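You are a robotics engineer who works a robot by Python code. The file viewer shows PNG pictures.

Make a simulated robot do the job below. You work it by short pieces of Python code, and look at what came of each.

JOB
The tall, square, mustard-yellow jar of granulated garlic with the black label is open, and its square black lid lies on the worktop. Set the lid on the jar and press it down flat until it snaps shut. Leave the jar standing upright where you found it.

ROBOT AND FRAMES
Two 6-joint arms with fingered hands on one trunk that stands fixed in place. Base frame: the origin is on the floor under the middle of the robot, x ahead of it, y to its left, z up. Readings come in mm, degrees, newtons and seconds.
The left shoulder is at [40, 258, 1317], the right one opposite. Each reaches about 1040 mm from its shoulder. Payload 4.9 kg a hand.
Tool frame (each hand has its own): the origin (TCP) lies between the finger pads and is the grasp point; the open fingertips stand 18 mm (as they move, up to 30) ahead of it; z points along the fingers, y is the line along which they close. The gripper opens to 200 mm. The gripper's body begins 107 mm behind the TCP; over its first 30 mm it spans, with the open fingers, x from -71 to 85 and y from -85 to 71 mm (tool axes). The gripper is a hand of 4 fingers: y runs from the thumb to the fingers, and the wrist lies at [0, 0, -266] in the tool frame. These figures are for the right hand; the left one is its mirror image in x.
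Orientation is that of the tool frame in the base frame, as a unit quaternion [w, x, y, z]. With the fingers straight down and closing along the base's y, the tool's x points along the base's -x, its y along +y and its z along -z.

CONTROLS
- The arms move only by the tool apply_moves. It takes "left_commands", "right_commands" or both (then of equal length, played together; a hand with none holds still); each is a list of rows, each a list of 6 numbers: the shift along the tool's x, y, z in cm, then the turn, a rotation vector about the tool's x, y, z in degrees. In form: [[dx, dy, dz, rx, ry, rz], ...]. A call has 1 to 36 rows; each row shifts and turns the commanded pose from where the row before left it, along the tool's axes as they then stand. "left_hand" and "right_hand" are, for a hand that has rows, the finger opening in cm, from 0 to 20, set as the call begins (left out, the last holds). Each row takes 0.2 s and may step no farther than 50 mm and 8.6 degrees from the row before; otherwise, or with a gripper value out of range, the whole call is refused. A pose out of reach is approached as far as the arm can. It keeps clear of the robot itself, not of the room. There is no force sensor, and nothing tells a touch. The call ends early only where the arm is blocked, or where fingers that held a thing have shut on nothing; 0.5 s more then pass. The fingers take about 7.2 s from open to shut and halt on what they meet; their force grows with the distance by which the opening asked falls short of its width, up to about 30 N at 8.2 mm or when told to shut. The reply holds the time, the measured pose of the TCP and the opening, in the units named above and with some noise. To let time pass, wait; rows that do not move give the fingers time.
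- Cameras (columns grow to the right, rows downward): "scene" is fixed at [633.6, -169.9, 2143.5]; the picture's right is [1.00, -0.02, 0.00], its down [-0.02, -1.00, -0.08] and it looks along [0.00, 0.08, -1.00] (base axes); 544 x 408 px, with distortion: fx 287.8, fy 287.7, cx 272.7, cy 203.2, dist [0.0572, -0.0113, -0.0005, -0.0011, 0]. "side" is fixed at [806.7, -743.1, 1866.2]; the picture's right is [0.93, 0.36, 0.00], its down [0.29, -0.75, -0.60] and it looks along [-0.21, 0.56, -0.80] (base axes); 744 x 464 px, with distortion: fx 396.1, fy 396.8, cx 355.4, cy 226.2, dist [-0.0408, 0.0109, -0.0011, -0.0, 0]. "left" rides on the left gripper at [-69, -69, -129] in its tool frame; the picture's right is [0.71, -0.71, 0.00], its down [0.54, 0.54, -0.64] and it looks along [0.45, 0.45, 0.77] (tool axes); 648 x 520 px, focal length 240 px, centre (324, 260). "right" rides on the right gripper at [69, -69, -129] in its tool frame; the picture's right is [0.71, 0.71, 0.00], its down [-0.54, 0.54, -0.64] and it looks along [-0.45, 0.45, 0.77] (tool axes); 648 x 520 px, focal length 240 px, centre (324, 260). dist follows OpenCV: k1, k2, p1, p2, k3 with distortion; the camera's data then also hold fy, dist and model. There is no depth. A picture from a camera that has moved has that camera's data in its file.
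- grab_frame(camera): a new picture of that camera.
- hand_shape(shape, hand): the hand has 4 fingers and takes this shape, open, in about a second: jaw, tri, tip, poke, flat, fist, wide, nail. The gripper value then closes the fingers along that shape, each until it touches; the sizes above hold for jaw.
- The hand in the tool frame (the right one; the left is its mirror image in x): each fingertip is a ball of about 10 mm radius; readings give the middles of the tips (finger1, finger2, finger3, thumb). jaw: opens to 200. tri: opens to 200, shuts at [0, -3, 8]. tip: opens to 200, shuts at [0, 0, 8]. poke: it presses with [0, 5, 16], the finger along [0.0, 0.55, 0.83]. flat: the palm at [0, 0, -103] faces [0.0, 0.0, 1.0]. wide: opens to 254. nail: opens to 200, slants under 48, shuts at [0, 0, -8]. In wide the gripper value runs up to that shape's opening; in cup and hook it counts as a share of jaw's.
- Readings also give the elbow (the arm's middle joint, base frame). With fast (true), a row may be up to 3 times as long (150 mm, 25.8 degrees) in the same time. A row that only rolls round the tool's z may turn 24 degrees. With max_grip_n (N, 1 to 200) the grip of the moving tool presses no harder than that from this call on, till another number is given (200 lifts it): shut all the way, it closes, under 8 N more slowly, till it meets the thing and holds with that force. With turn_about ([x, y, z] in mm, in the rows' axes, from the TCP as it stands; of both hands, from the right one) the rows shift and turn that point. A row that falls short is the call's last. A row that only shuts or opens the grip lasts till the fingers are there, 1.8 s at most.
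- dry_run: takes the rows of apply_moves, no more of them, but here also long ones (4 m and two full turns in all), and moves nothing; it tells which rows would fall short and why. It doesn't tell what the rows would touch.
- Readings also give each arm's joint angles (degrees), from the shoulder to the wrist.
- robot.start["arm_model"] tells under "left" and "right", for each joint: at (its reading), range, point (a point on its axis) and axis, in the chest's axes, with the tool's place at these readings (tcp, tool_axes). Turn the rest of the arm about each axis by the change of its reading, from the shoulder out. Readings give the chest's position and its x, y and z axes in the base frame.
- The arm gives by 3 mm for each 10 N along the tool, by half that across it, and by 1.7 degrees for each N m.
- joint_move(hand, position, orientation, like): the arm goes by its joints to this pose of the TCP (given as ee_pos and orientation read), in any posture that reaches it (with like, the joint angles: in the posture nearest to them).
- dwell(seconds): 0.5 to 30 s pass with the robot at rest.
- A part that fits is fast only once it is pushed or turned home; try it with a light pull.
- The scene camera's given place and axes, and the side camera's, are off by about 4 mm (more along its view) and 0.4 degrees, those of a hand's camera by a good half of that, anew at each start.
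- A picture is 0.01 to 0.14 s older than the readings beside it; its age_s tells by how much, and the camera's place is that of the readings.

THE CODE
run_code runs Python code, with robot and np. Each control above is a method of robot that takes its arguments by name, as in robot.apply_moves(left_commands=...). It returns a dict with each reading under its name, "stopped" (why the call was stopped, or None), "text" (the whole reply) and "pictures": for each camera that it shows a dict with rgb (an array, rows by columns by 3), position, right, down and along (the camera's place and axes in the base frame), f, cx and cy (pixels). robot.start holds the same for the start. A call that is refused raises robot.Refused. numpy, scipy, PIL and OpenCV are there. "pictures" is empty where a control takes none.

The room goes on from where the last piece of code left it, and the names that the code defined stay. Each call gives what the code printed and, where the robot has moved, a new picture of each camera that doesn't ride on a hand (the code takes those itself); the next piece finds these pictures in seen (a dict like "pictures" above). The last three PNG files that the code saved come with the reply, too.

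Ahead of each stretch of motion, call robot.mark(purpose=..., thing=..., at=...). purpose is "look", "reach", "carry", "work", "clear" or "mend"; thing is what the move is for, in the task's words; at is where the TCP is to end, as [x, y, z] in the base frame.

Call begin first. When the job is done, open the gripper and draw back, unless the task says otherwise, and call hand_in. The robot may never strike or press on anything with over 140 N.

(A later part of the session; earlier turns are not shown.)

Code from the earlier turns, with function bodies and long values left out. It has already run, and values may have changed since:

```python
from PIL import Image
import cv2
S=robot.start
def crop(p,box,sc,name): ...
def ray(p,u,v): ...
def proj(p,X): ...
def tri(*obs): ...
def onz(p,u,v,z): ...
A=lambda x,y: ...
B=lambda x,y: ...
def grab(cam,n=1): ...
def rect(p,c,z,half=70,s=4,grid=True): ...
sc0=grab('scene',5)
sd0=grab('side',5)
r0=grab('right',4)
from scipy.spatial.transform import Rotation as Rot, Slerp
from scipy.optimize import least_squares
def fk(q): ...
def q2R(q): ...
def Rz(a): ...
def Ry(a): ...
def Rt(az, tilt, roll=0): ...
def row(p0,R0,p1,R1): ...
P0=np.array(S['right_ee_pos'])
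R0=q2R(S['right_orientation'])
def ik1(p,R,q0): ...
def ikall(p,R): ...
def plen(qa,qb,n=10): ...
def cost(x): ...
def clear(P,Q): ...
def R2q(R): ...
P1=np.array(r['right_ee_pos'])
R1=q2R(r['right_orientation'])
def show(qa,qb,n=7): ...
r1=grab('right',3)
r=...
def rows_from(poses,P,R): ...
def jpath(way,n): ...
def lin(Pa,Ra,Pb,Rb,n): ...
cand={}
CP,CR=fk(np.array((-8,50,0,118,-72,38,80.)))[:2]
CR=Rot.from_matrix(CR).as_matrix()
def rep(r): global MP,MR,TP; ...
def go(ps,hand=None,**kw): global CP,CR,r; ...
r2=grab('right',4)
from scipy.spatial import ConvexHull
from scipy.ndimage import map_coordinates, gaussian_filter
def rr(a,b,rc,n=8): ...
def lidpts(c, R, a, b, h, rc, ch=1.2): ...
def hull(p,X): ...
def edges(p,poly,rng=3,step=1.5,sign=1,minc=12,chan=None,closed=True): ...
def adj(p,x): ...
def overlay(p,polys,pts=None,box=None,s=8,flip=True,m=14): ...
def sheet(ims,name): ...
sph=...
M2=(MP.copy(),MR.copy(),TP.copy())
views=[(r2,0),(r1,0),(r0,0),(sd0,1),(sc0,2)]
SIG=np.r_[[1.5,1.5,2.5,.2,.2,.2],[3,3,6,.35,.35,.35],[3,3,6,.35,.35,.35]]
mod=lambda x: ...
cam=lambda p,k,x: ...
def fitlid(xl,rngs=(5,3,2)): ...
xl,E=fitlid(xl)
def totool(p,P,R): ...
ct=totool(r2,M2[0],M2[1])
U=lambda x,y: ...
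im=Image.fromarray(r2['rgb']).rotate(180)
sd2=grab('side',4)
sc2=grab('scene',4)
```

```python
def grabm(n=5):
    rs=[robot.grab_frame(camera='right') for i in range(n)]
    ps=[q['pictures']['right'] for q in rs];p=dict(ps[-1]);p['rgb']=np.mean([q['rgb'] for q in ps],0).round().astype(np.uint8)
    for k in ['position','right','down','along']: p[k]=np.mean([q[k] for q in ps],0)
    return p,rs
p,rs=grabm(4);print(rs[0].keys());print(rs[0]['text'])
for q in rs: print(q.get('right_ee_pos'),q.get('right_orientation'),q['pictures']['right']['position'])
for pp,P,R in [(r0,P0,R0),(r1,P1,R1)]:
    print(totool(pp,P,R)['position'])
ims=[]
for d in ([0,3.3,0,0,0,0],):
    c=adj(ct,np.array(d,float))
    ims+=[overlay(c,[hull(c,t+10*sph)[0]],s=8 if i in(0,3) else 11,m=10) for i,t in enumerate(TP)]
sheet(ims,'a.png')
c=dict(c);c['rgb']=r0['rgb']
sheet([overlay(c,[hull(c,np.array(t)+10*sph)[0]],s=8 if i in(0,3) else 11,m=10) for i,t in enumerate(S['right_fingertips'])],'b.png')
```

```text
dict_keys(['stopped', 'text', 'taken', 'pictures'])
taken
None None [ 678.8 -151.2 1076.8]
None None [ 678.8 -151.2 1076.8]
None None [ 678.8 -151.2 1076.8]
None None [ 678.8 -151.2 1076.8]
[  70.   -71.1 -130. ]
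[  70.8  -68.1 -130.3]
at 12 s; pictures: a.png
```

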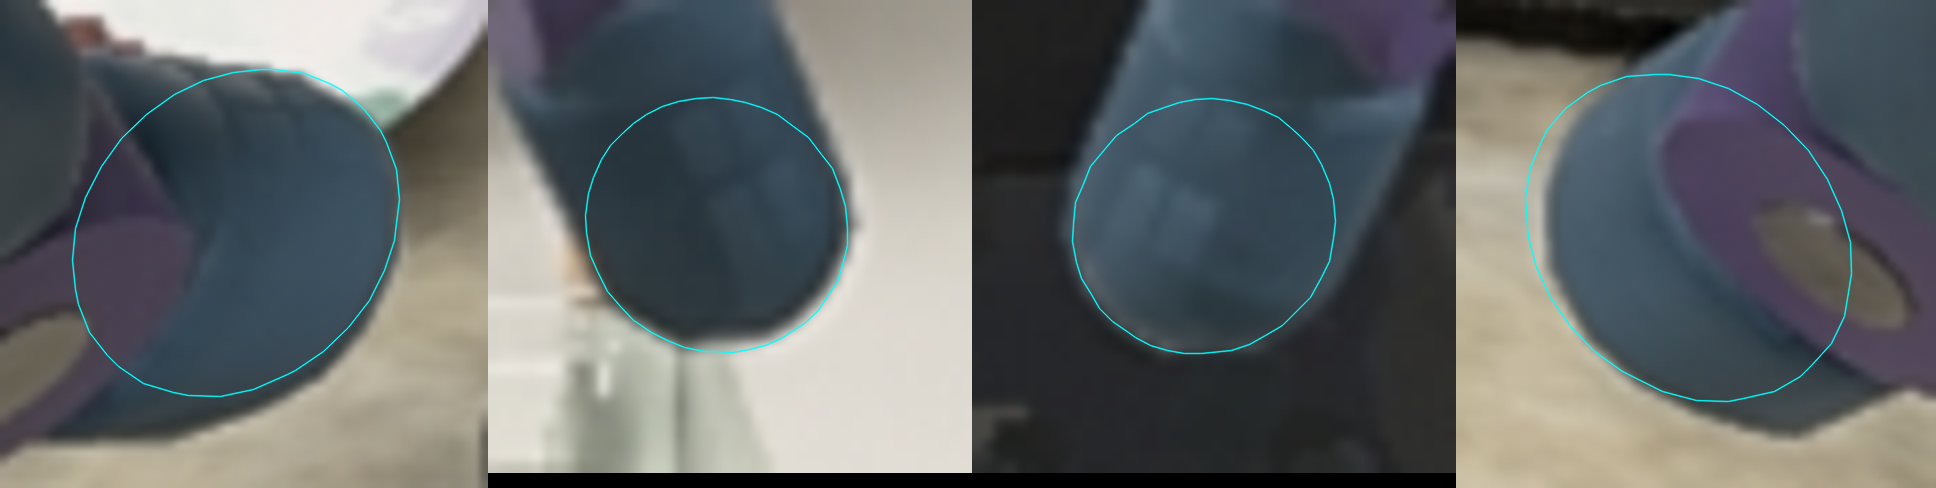

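```python
def Gof(w): return np.array([(w/2+10)/2,-(w/2+10)/2,8])
AZ=-20;TL=57.5;Rg=Rt(AZ,TL);nrm=Rz(AZ)[:,0]
Lc=np.array([939.5,-126.6,923.]);Pg=Lc-Rg@Gof(130.8)
Pa=Lc-22*nrm+[0,0,24]-Rg@Gof(146)
print(Pg,Pa,np.linalg.norm(Pg+Rg@[0,0,-266]-[40,-258,1317]))
ps=lin(CP,CR,Pa,Rg,7)
t=robot.dry_run(right_commands=rows_from(ps+lin(Pa,Rg,Pg+[3,0,-3],Rg,4),CP,CR))['text'];print(t)
assert t.startswith('every row')
robot.mark(purpose='reach',thing='square black lid',at=Pg.round().tolist())
go(ps,hand=146)
r3=grab('right',4);M3=(MP.copy(),MR.copy(),TP.copy());print(totool(r3,MP,MR)['position'])
Image.fromarray(r3['rgb']).rotate(180).resize((1296,1040),Image.BICUBIC).save('a.png')
```

```text
[ 960.1 -134.1  972.3] [ 942.1 -127.6 1000.8] 764.2273361028119
every row is in reach
right fingertips at the last pose, as now bent (base frame): [[959.0, -67.0, 913.0], [1022.0, -90.0, 1018.0], [980.0, -206.0, 1018.0], [917.0, -183.0, 913.0]]
t 13.4 stopped None pos [ 942.2 -127.1 1001.1] err [0.1 0.5 0.3] rot err [ 0.1 -0.1 -0.1] w 141.9
 q [53.1, -17.5, 0.0, 42.5, -31.4, -58.7, 15.5] tips [[81.9, 0.1, 8.9], [-0.6, 82.5, 8.2], [-83.4, 0.5, 7.3], [-0.1, -82.7, 8.2]]
 low tips [940.  -64.4 947.7] [ 899.2 -173.6  947.3]
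["right joints allow a turn about the tool's z of: [150.0, -180.0]"]
[  69.1  -70.3 -130.1]
at 13 s; pictures: scene, side, a.png
```

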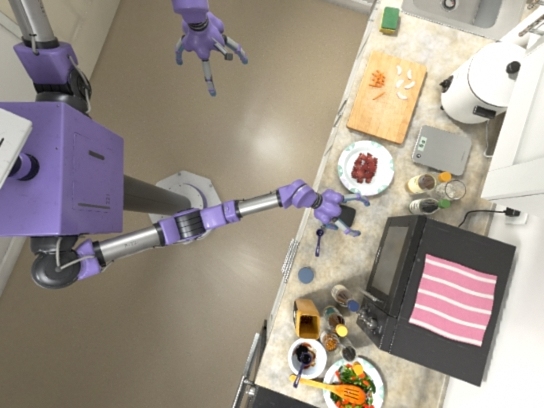

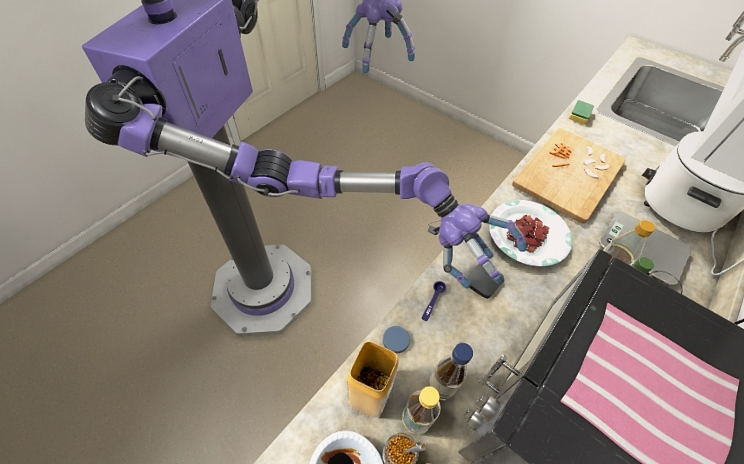

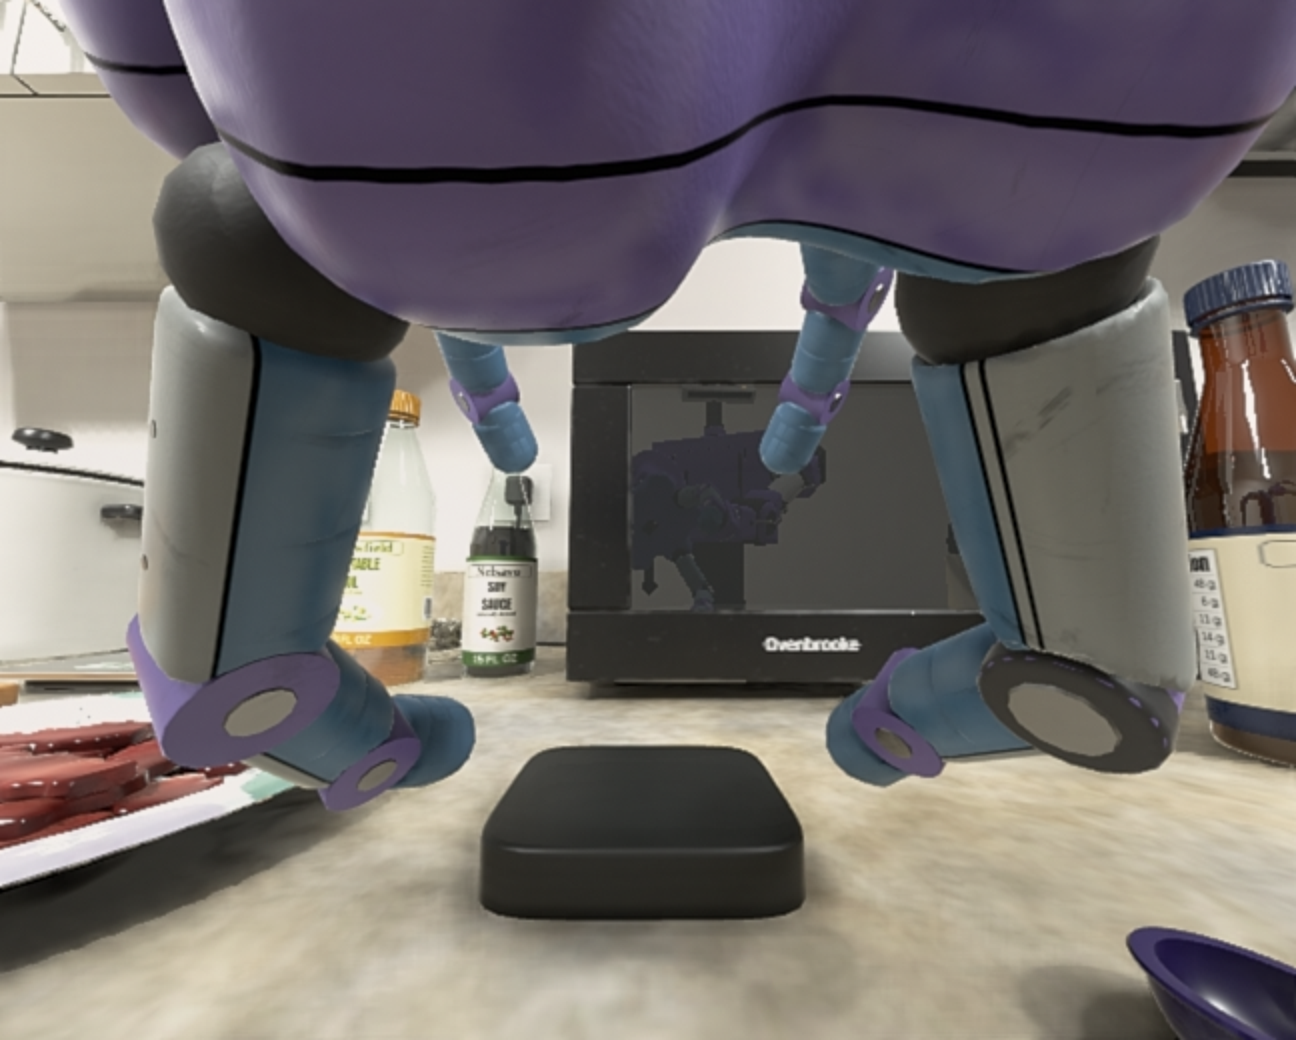

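```python
views=[(r3,0),(r2,0),(r1,0),(r0,0),(sd0,1),(sc0,2)]
MU=np.zeros(18);MU[:3]=[.6,2.7,-.4];SIG[:3]=[.8,.8,2.]
def fitlid(xl,rngs=(7,4,2)):
  for rng in rngs:
    E=[edges(p,hull(cam(p,k,xl),mod(xl))[0],rng) for p,k in views]
    def res(x):
        o=[]
        for (p,k),e in zip(views,E):
            eq=hull(cam(p,k,x),mod(x))[1];o.append((e@eq[:,:2].T+eq[:,2]).max(1)/1.2)
        return np.r_[np.concatenate(o),(x[8:]-MU)/SIG]
    s_=least_squares(res,xl,loss='soft_l1',f_scale=2);xl=s_.x
  print(xl,np.sqrt(np.diag(np.linalg.inv(s_.jac.T@s_.jac)))[:8],np.std(s_.fun));return xl,E
xl,E=fitlid(xl)
c3=cam(r3,0,xl)
overlay(r3,[hull(c3,mod(xl))[0]]+[hull(c3,MP+MR@np.array(t)+10*sph)[0] for t in [(83,0,8),(0,83,8),(-83,0,8),(0,-83,8)]],E[0],s=5).save('a.png')
```

```text
[ 942.8 -127.1  911.8  -20.2   77.    86.1   15.1   15.8   -0.2    2.5   -0.1   -0.2    0.    -0.     0.     0.2    4.7   -0.1   -0.1    0.     0.4   -0.3
   -1.1    0.1    0.2   -0. ] [0.7 0.8 0.8 0.2 0.6 0.4 0.2 0.4] 0.19963969829459918
at 13 s; pictures: a.png
```

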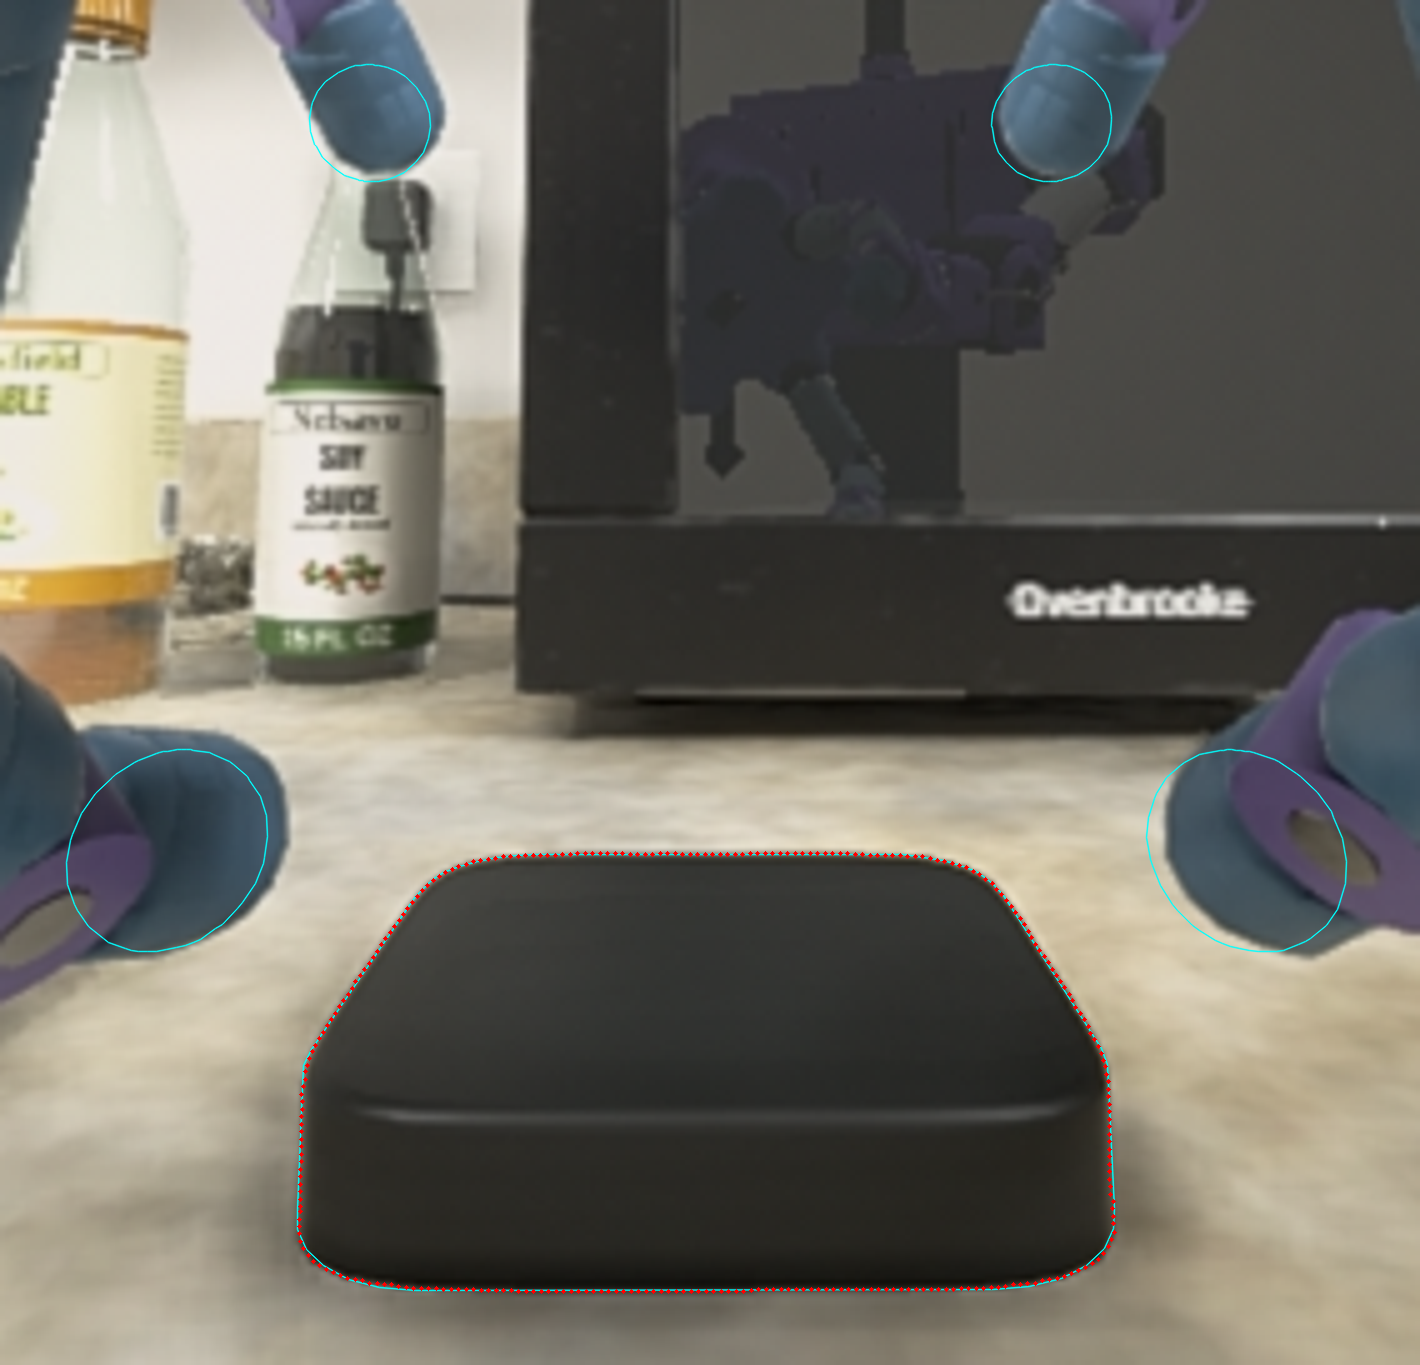

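```python
tng=Rz(AZ)[:,1]
Lc2=Lc+3*nrm+2.2*tng;Lc2[2]=923.0
Pg=Lc2-Rg@Gof(130)
Pm_=CP+(Pg-CP)*.45+1.2*tng
robot.mark(purpose='reach',thing='square black lid',at=Pg.round().tolist())
go(lin(CP,CR,Pm_,Rg,2)+lin(Pm_,Rg,Pg,Rg,3),hand=137)
r4=grab('right',3);print(totool(r4,MP,MR)['position'],totool(r4,CP,CR)['position'])
c4=cam(r4,0,xl)
overlay(r4,[hull(c4,mod(xl))[0]]+[hull(c4,MP+MR@t+10*sph)[0] for t in TP[[0,3]]],s=5,m=40).save('a.png')
```

```text
t 14.9 stopped None pos [ 965.1 -132.4  973.3] err [1.6 0.6 1.3] rot err [ 0.1 -0.1 -0.1] w 135.9
 q [61.5, -15.6, 0.0, 23.8, -38.3, -50.1, 23.8] tips [[78.3, -0.1, 7.7], [-0.5, 78.1, 8.8], [-77.7, -0.2, 7.5], [-0.3, -78.0, 7.1]]
 low tips [962.3 -72.4 922.5] [ 924.1 -176.2  923. ]
["right joints allow a turn about the tool's z of: [150.0, -190.0]"]
[  69.4  -70.4 -131.3] [  69.2  -68.3 -130.8]
at 15 s; pictures: scene, side, a.png
```

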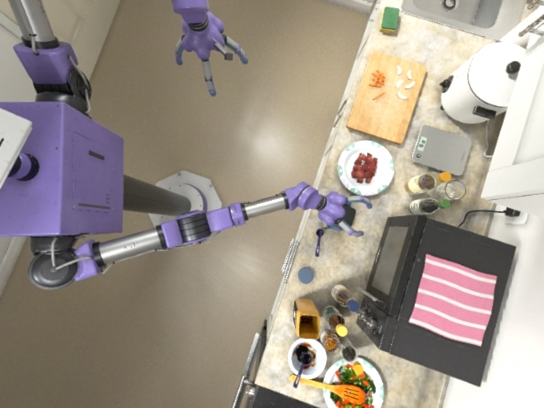

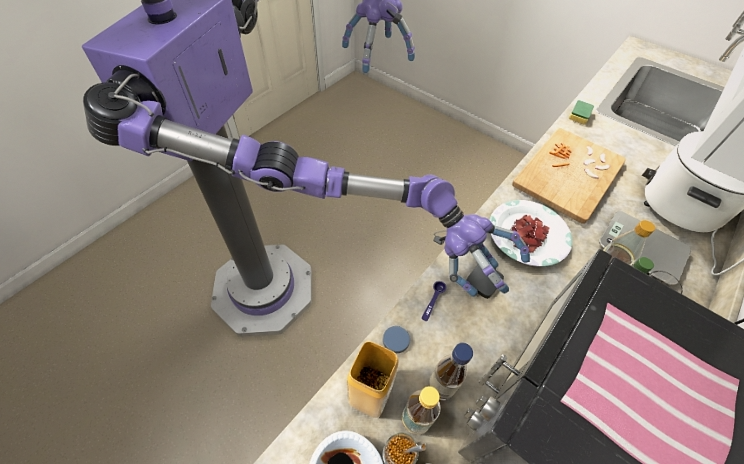

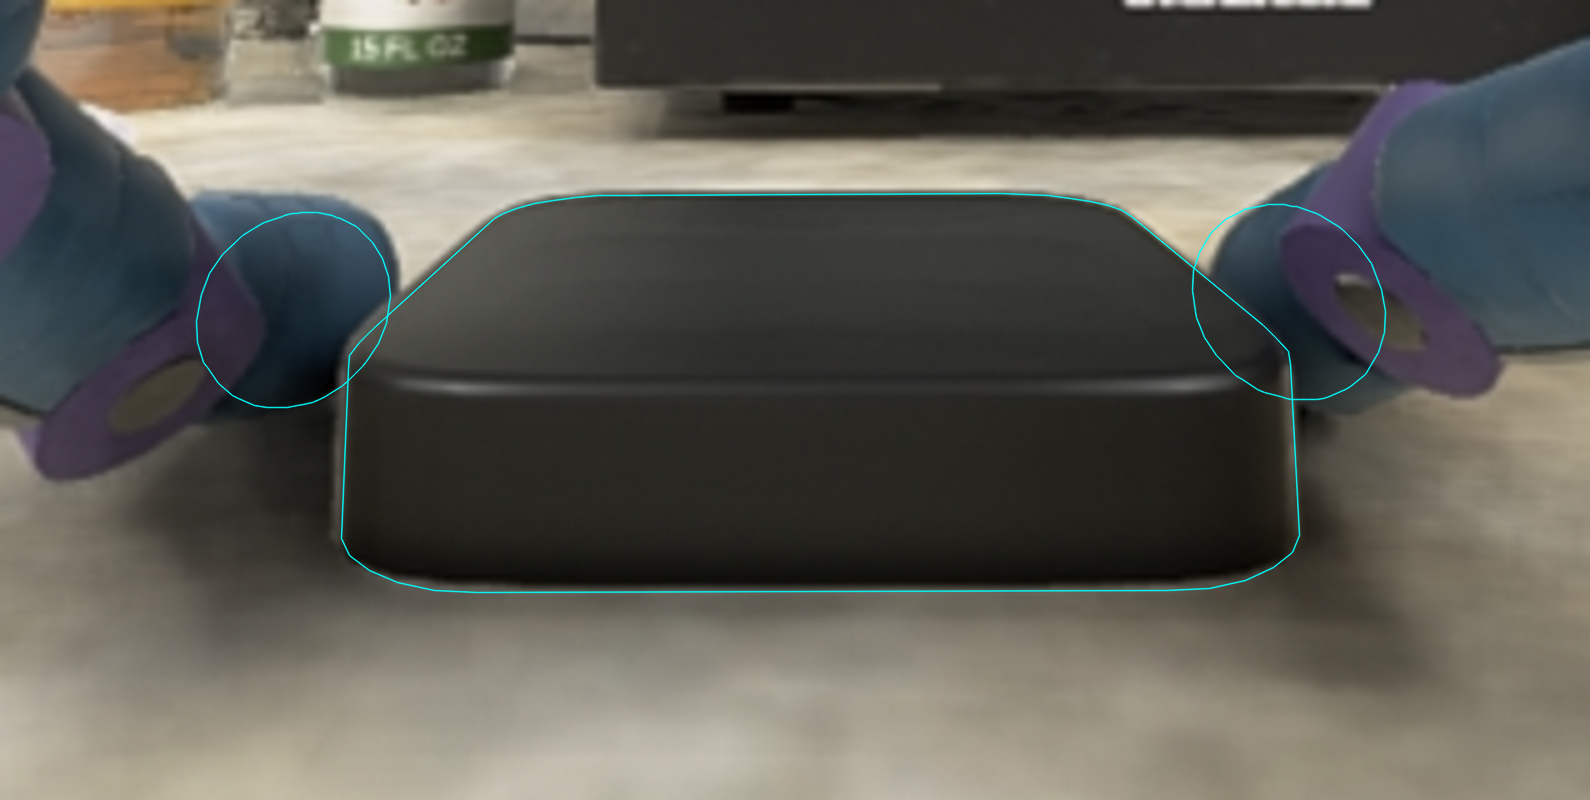

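```python
go([(CP+[0,0,-1],CR)]*4,hand=122,max_grip_n=12)
r5=grab('right',3);print(totool(r5,MP,MR)['position'],totool(r5,CP,CR)['position'])
c5=cam(r5,0,xl)
overlay(r5,[hull(c5,mod(xl))[0]]+[hull(c5,MP+MR@t+10*sph)[0] for t in TP[[0,3]]],s=5,m=40).save('a.png')
```

```text
t 16.6 stopped None pos [ 963.4 -133.4  973. ] err [-0.1 -0.4  2. ] rot err [ 0.2 -0.  -0. ] w 119.7
 q [61.3, -15.6, 0.0, 24.0, -38.3, -50.0, 23.6] tips [[71.9, 2.7, 8.2], [-0.8, 65.6, 8.6], [-65.9, 0.2, 7.6], [0.2, -71.3, 9.1]]
 low tips [963.3 -77.1 927.5] [ 927.9 -173.8  925.3]
["right joints allow a turn about the tool's z of: [150.0, -190.0]"]
[  69.7  -69.6 -129.9] [  68.3  -68.5 -131. ]
at 17 s; pictures: scene, side, a.png
```

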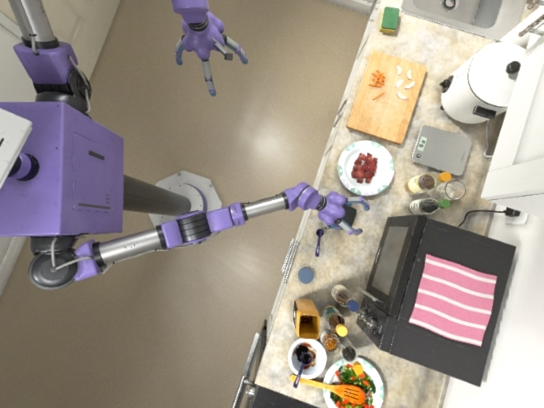

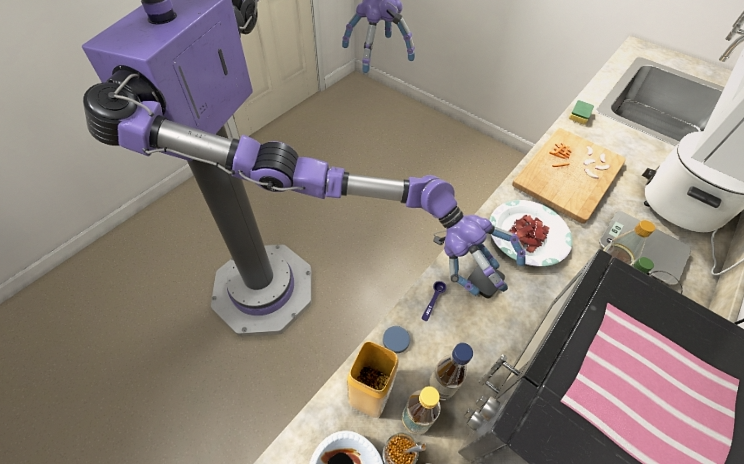

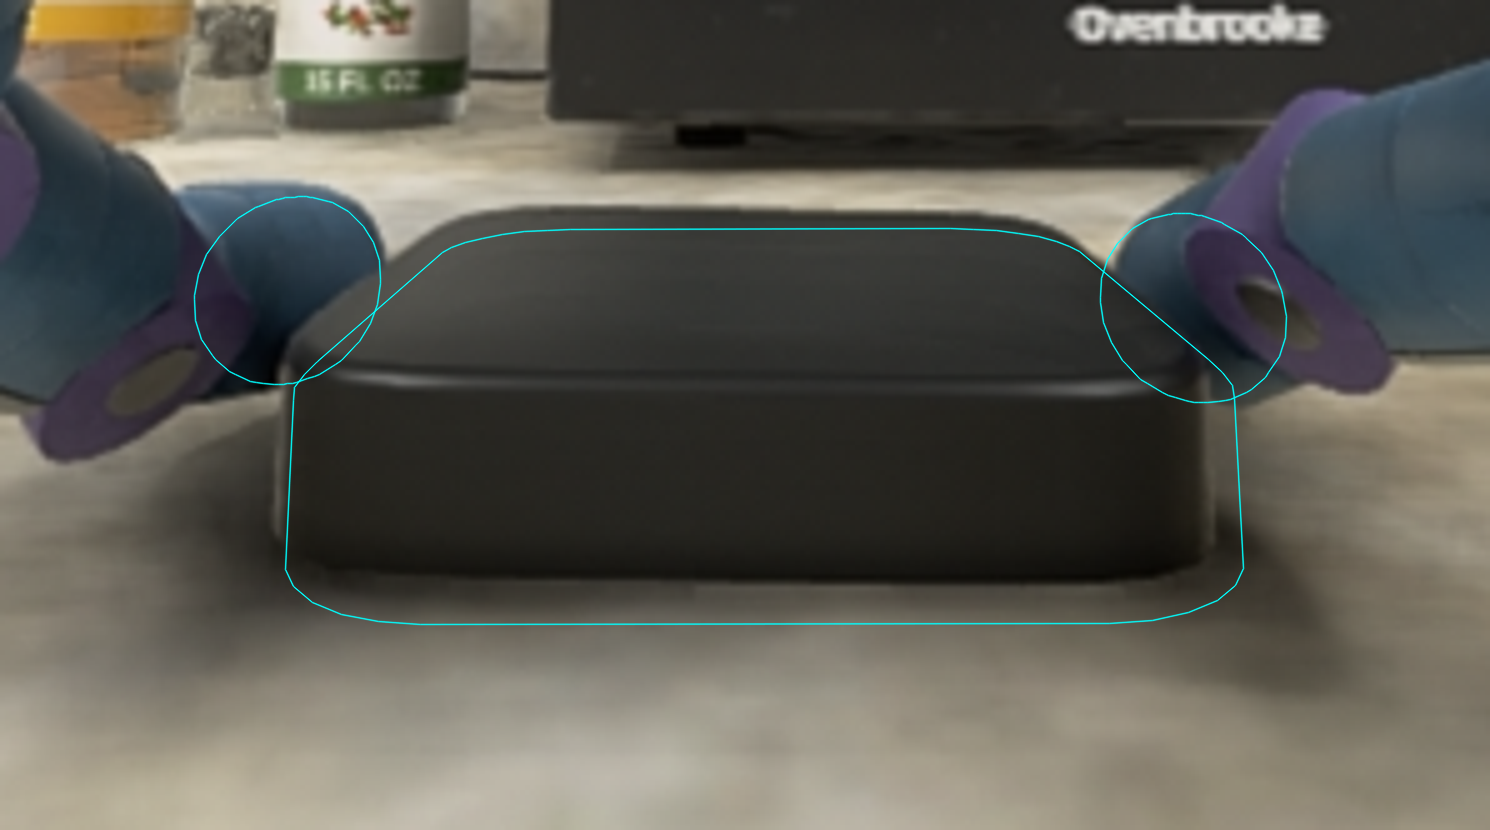

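```python
from scipy.interpolate import CubicSpline
LA,LB,LH,LR=xl[4:8]
def fitheld(p,x0,rngs=(8,4,2),name=None):
    c=cam(p,0,xl);x=np.array(x0,float)
    m=lambda x:lidpts(x[:3],Rot.from_euler('ZYX',x[3:6],degrees=True).as_matrix(),LA,LB,LH,LR)
    g=p['rgb'].astype(float)[...,2]
    for rng in rngs:
        e=edges(p,hull(c,m(x))[0],rng,chan=g,minc=8)
        def res(x):
            eq=hull(c,m(x))[1];return (e@eq[:,:2].T+eq[:,2]).max(1)
        s_=least_squares(res,x,loss='cauchy',f_scale=.5);x=s_.x
    if name: overlay(p,[hull(c,m(x))[0]],e,s=5,m=40).save(name)
    print('lid',x,'med res',np.median(np.abs(s_.fun)).round(2));return x
x5=fitheld(r5,[945,-126,914,-20,0,1]);print(CR.T@(x5[:3]-CP))
Gh=Gof(122)
g0=CP+CR@Gh
W=np.array([np.r_[g0,AZ],[922,-140,985,-18],[850,-215,1100,-12],[775,-350,1165,-7],[735,-490,1175,-5]])
s=np.r_[0,np.cumsum(np.linalg.norm(np.diff(W[:,:3],axis=0),axis=1))];cs=CubicSpline(s,W,bc_type='natural')
ss=np.r_[8,22,42,66,np.linspace(66,s[-1],15)[1:]]
carry=[(w[:3]-Rt(w[3],TL)@Gh,Rt(w[3],TL)) for w in cs(ss)]
t=robot.dry_run(right_commands=rows_from(carry,CP,CR))['text'];print(t);assert t.startswith('every row')
robot.mark(purpose='carry',thing='square black lid',at=(np.array([752,-512,1118])-Rt(-5,TL)@Gh).round().tolist())
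go(carry[:4])
r6=grab('right',3)
x6=fitheld(r6,np.r_[CP+CR@Gh-[0,0,12],-18,0,1],name='a.png');print(CR.T@(x6[:3]-CP),cs(66)[3])
```

```text
lid [ 946.7 -126.6  913.7  -20.5   -0.7    0.7] med res 0.17
[ 41.2 -40.9  15.6]
every row is in reach
right fingertips at the last pose, as now bent (base frame): [[740.0, -437.0, 1177.0], [790.0, -448.0, 1257.0], [782.0, -541.0, 1257.0], [731.0, -540.0, 1175.0]]
t 17.9 stopped None pos [ 938.8 -145.8 1032.1] err [-2.5  0.4  0.6] rot err [ 0.3  0.1 -0.1] w 121.3
 q [51.0, -16.2, 0.0, 51.1, -23.6, -62.2, 7.3] tips [[71.9, 2.7, 8.2], [-0.2, 68.9, 8.1], [-68.0, 0.6, 7.9], [-0.3, -71.5, 8.8]]
 low tips [936.7 -89.4 986.7] [ 904.3 -187.7  984.8]
["right joints allow a turn about the tool's z of: [160.0, -180.0]"]
lid [ 920.5 -138.6  973.7  -19.     0.3    0.3] med res 0.16
[ 43.5 -42.3  12.4] -18.004590171040608
at 18 s; pictures: scene, side, a.png
```

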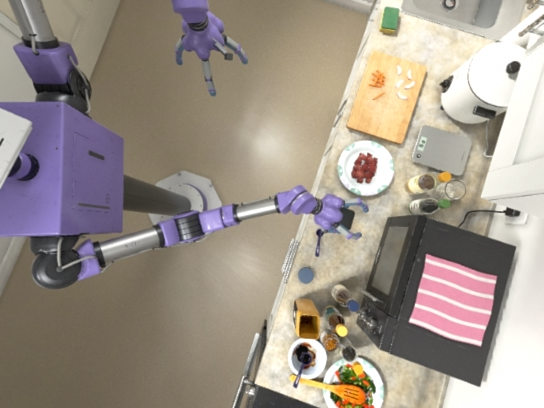

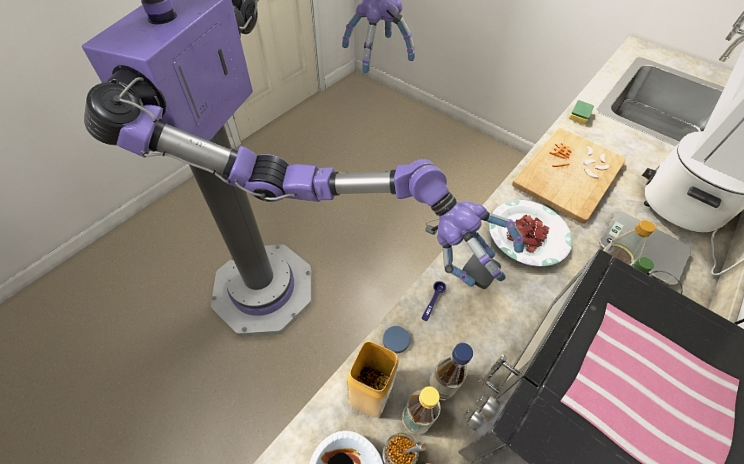

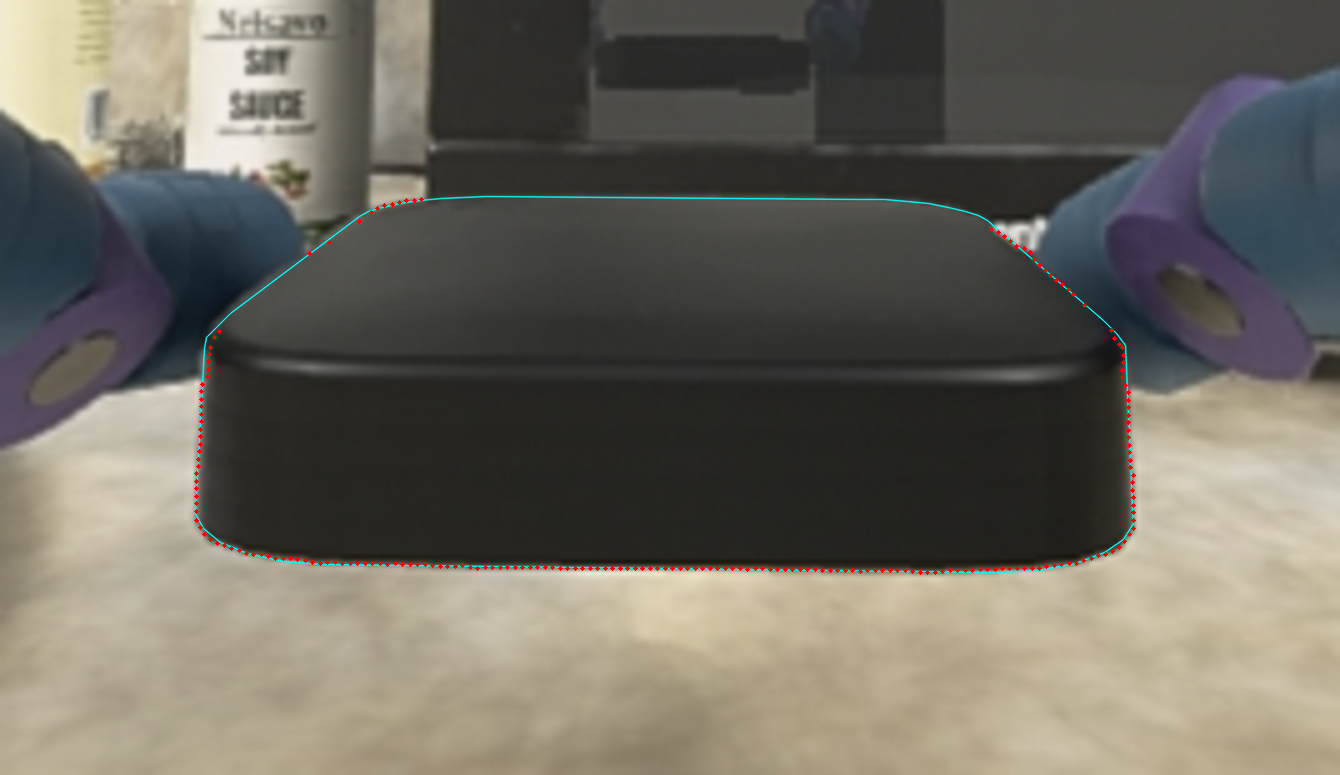

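```python
go(carry[4:])
r7=grab('right',4);sd7=grab('side',3);sc7=grab('scene',3)
x7=fitheld(r7,np.r_[CP+CR@Gh-[0,0,12],-6,0,.5],name='b.png');print(CR.T@(x7[:3]-CP),totool(r7,CP,CR)['position'])
Image.fromarray(r7['rgb']).rotate(180).resize((1296,1040),Image.BICUBIC).save('a.png')
```

```text
t 21.2 stopped None pos [ 755.4 -492.  1221.4] err [ 0.2 -0.2 -0.2] rot err [0.2 0.  0. ] w 121.3
 q [35.5, 41.1, 0.0, 101.4, 62.1, -92.5, -6.0] tips [[71.9, 2.7, 8.2], [-0.2, 68.9, 8.1], [-68.0, 0.6, 7.9], [-0.2, -71.0, 8.9]]
 low tips [ 740.7 -437.6 1175.9] [ 731.7 -540.3 1174.2]
["right joints allow a turn about the tool's z of: [170.0, -160.0]"]
lid [ 736.  -490.2 1163.1   -6.3    0.4   -0.2] med res 0.2
[ 42.2 -42.3  15.3] [  69.1  -69.1 -130.8]
at 21 s; pictures: scene, side, b.png, a.png
```

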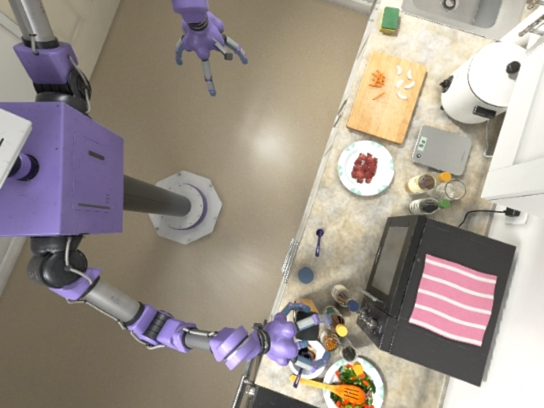

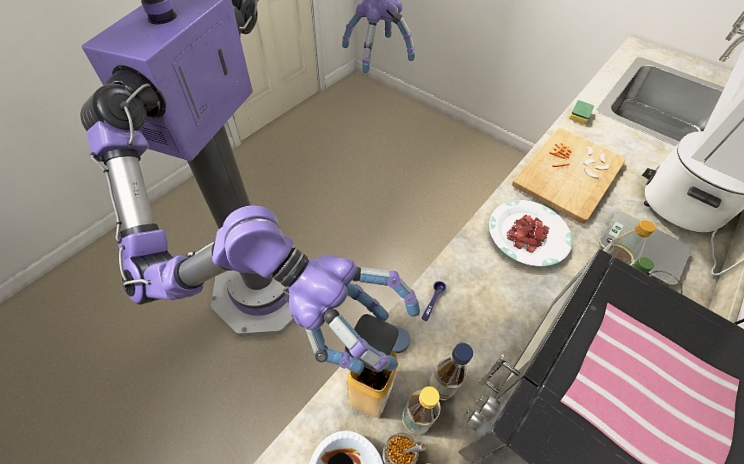

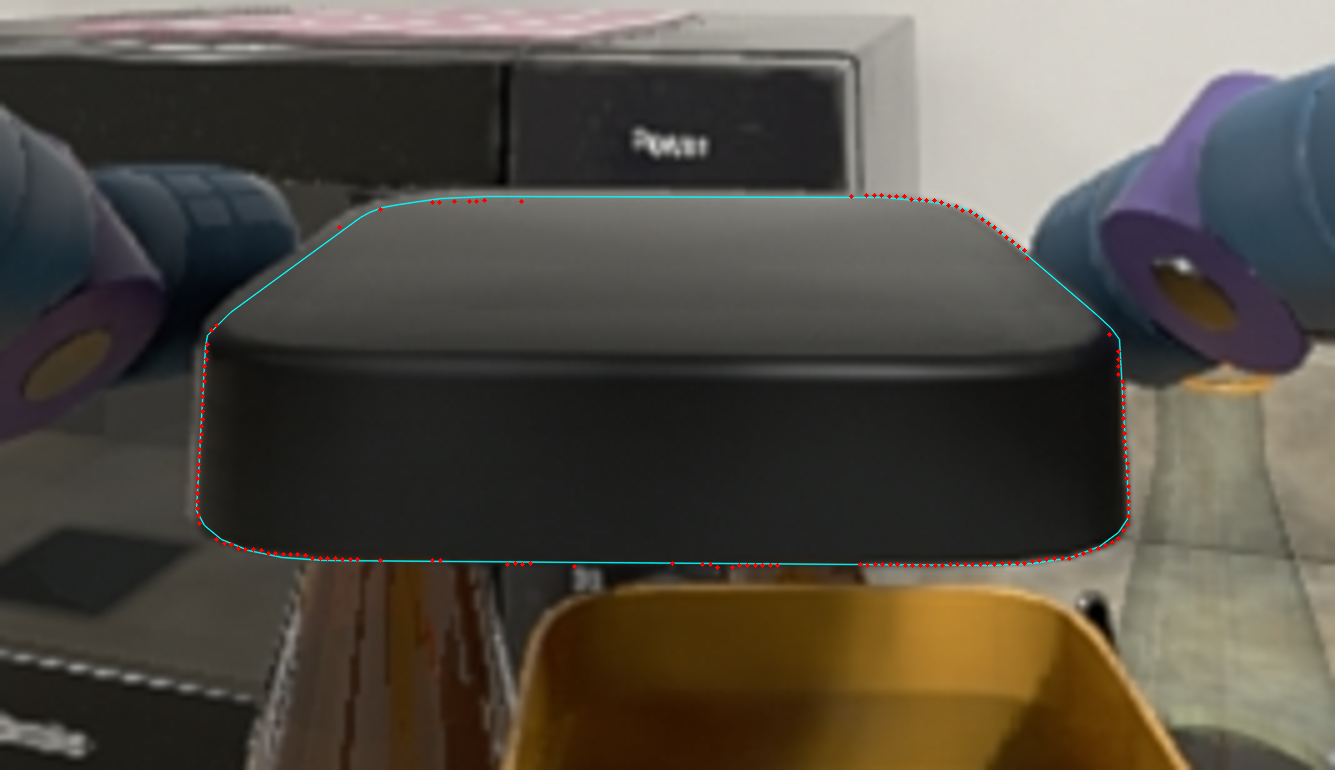

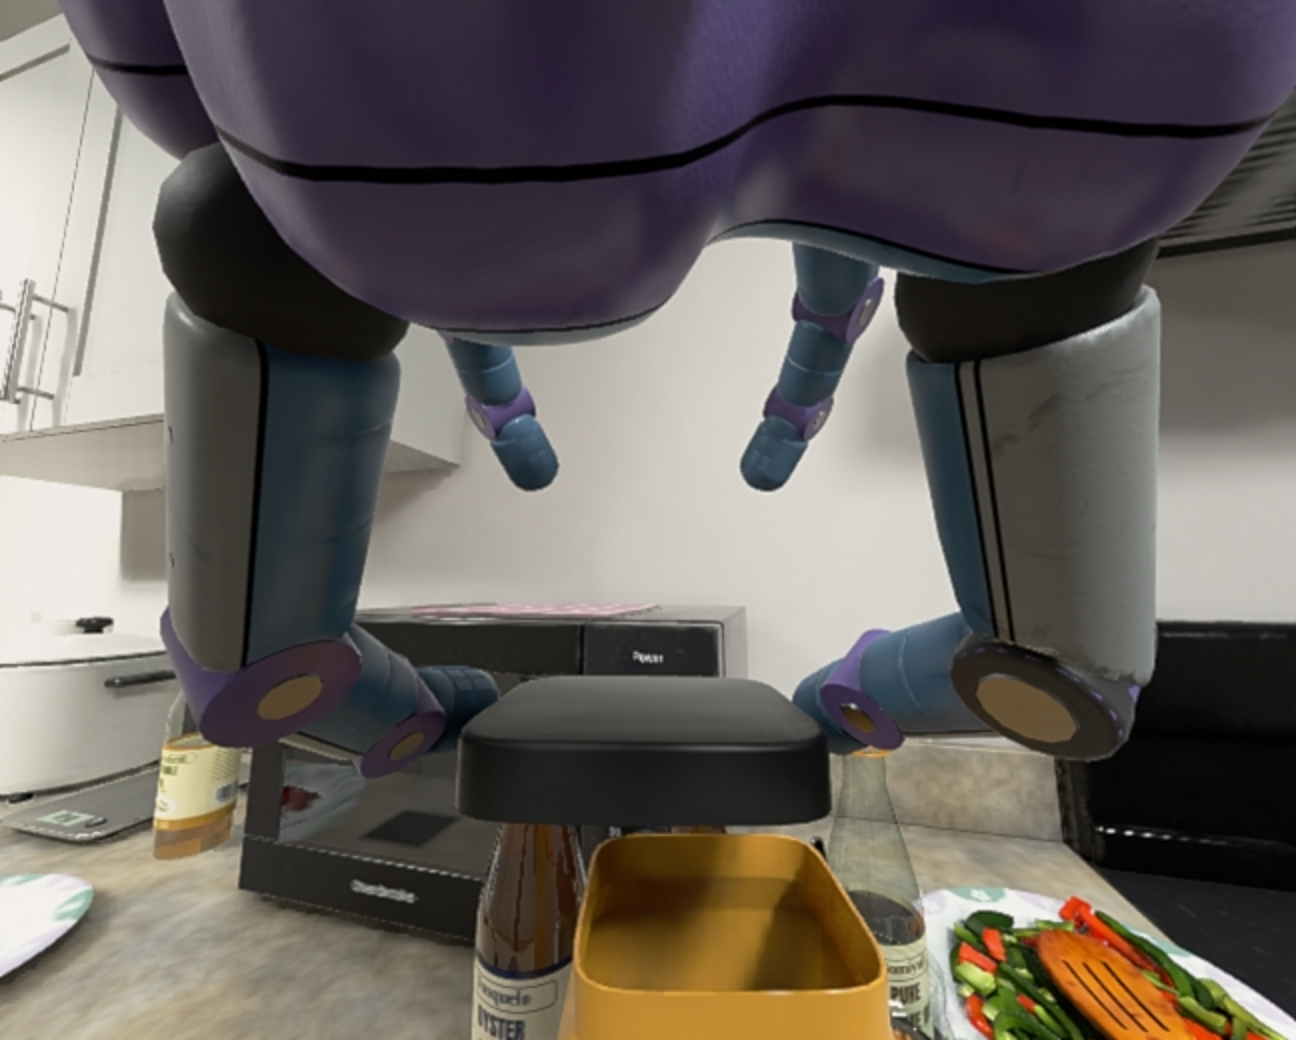

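```python
rim=lambda x:np.c_[rr(x[4],x[5],x[6],10),np.zeros(40)]@Rz(x[3]).T+x[:3]
def ridge(p,poly,rng,step=1.5,minc=6):
    g=p['rgb'].astype(float)[...,:2].mean(2)
    P=np.vstack([poly,poly[:1]]);d=np.r_[0,np.cumsum(np.linalg.norm(np.diff(P,axis=0),axis=1))];out=[]
    f=lambda s:np.array([np.interp(s,d,P[:,0]),np.interp(s,d,P[:,1])])
    for s in np.arange(.3,d[-1]-.3,step):
        x=f(s);t=f(s+.3)-f(s-.3);n=np.array([t[1],-t[0]])/np.linalg.norm(t)
        k=np.arange(-rng-1.5,rng+1.51,.1);v=map_coordinates(g,(x+k[:,None]*n).T[::-1],order=1)
        v=gaussian_filter(v,3);dv=v[15:-15]-np.maximum(v[30:],v[:-30]);i=dv.argmax()
        if dv[i]>minc and 0<i<len(dv)-1: out.append(x+n*k[15+i])
    return np.array(out).reshape(-1,2)
man=np.array([U(*a) for a in [(650,835),(720,835),(770,835),(805,842),(830,872),(860,918),(882,962),(875,984),(840,992),(750,992),(650,991),(600,985),(576,962),(582,915),(592,865),(610,839)]])
def res(x):
    eq=hull(cam(r7,0,xl),rim(np.r_[x,71.5,80.5,13]))[1];return (man@eq[:,:2].T+eq[:,2]).max(1)
s_=least_squares(res,[752,-512,1110,-5]);print(s_.x,s_.fun)
xj=np.r_[s_.x,71.5,80.5,13]
jv=[(r7,0),(sd0,1),(r0,0),(sc0,2)]
sheet([overlay(p,[hull(cam(p,k,xl),rim(xj))[0]],ridge(p,hull(cam(p,k,xl),rim(xj))[0],2),s=6,flip=k==0,m=8) for p,k in jv],'a.png')
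```

```text
[ 754.4 -513.3 1116.    -5.5] [ 0.   0.2  0.3  0.5 -0.   0.6 -0.7 -0.3  0.2  0.6  0.5 -0.4 -0.3 -0.1  0.2  0. ]
at 21 s; pictures: a.png
```

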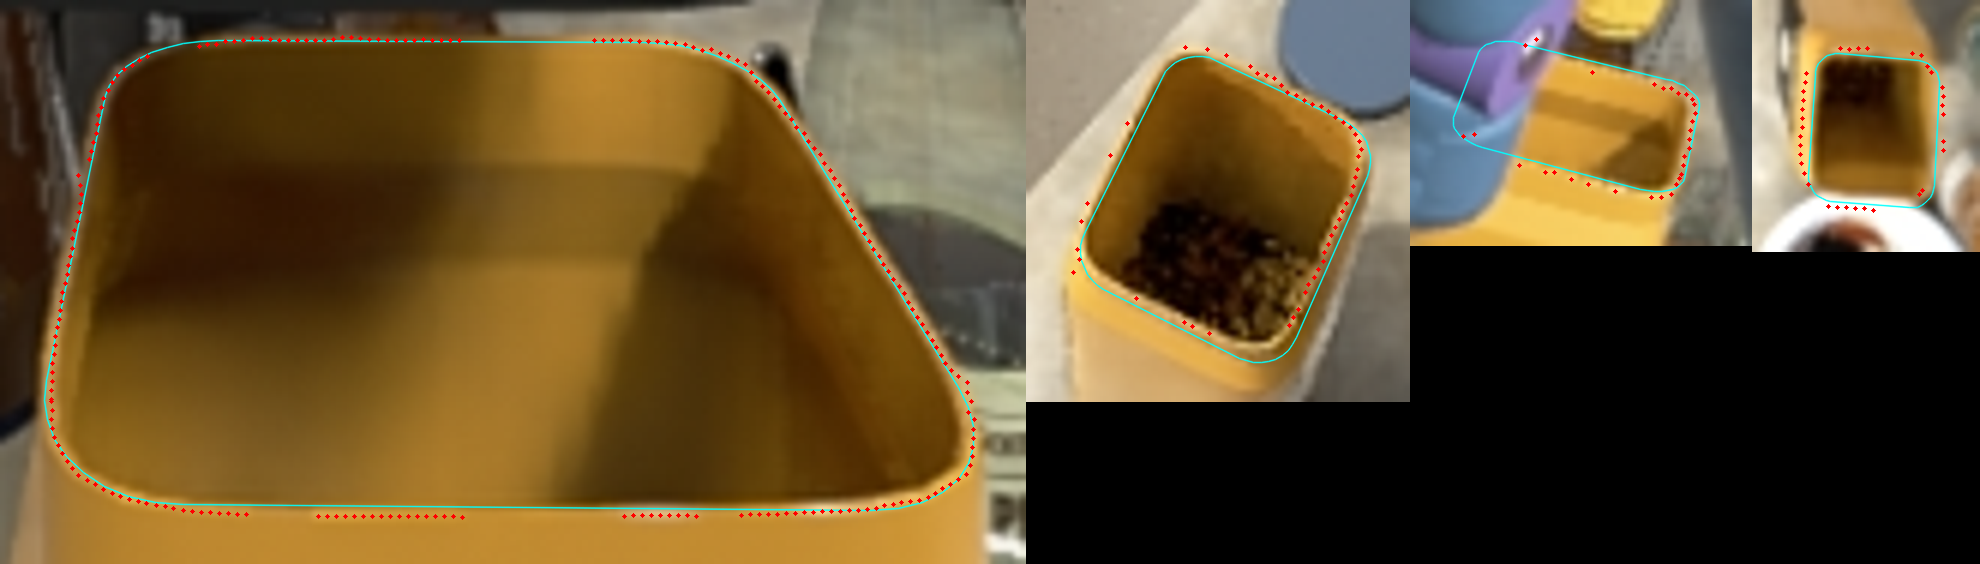

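```python
LT=CR.T@(x7[:3]-CP)
Rj=Rt(-4.6,TL);Pj=np.array([754,-513,1130])-Rj@LT
go(lin(CP,CR,Pj,Rj,4))
r8=grab('right',4);sd8=grab('side',4);sc8=grab('scene',4)
x8=fitheld(r8,[754,-513,1130,-5.8,0,.3]);print(CR.T@(x8[:3]-CP),totool(r8,CP,CR)['position'])
lm=lambda x:lidpts(x[:3],Rot.from_euler('ZYX',x[3:6],degrees=True).as_matrix(),LA,LB,LH,LR)
c=cam(r8,0,xl)
overlay(r8,[hull(c,lm(x8))[0],hull(c,rim(xj))[0]],s=5,m=60).save('a.png')
sheet([overlay(p,[hull(cam(p,k,xl),lm(x))[0],hull(cam(p,k,xl),rim(xj))[0]],s=9,flip=False,m=12) for p,k,x in [(sd7,1,x7),(sd8,1,x8),(sc8,2,x8)]],'b.png')
```

```text
t 22.3 stopped None pos [ 774.  -514.4 1189.5] err [0.9 0.1 0.9] rot err [ 0.2  0.  -0.4] w 121.3
 q [33.8, 41.0, 0.0, 96.5, 59.7, -85.3, -11.6] tips [[71.9, 2.7, 8.2], [-0.2, 68.9, 8.1], [-68.0, 0.6, 7.9], [-0.2, -71.0, 8.9]]
 low tips [ 759.3 -460.  1144. ] [ 750.3 -562.7 1142.3]
["right joints allow a turn about the tool's z of: [180.0, -160.0]"]
lid [ 753.9 -512.5 1130.1   -5.8    0.1   -0. ] med res 0.14
[ 42.4 -41.9  15.1] [  70.1  -68.  -131. ]
at 22 s; pictures: scene, side, a.png, b.png
```

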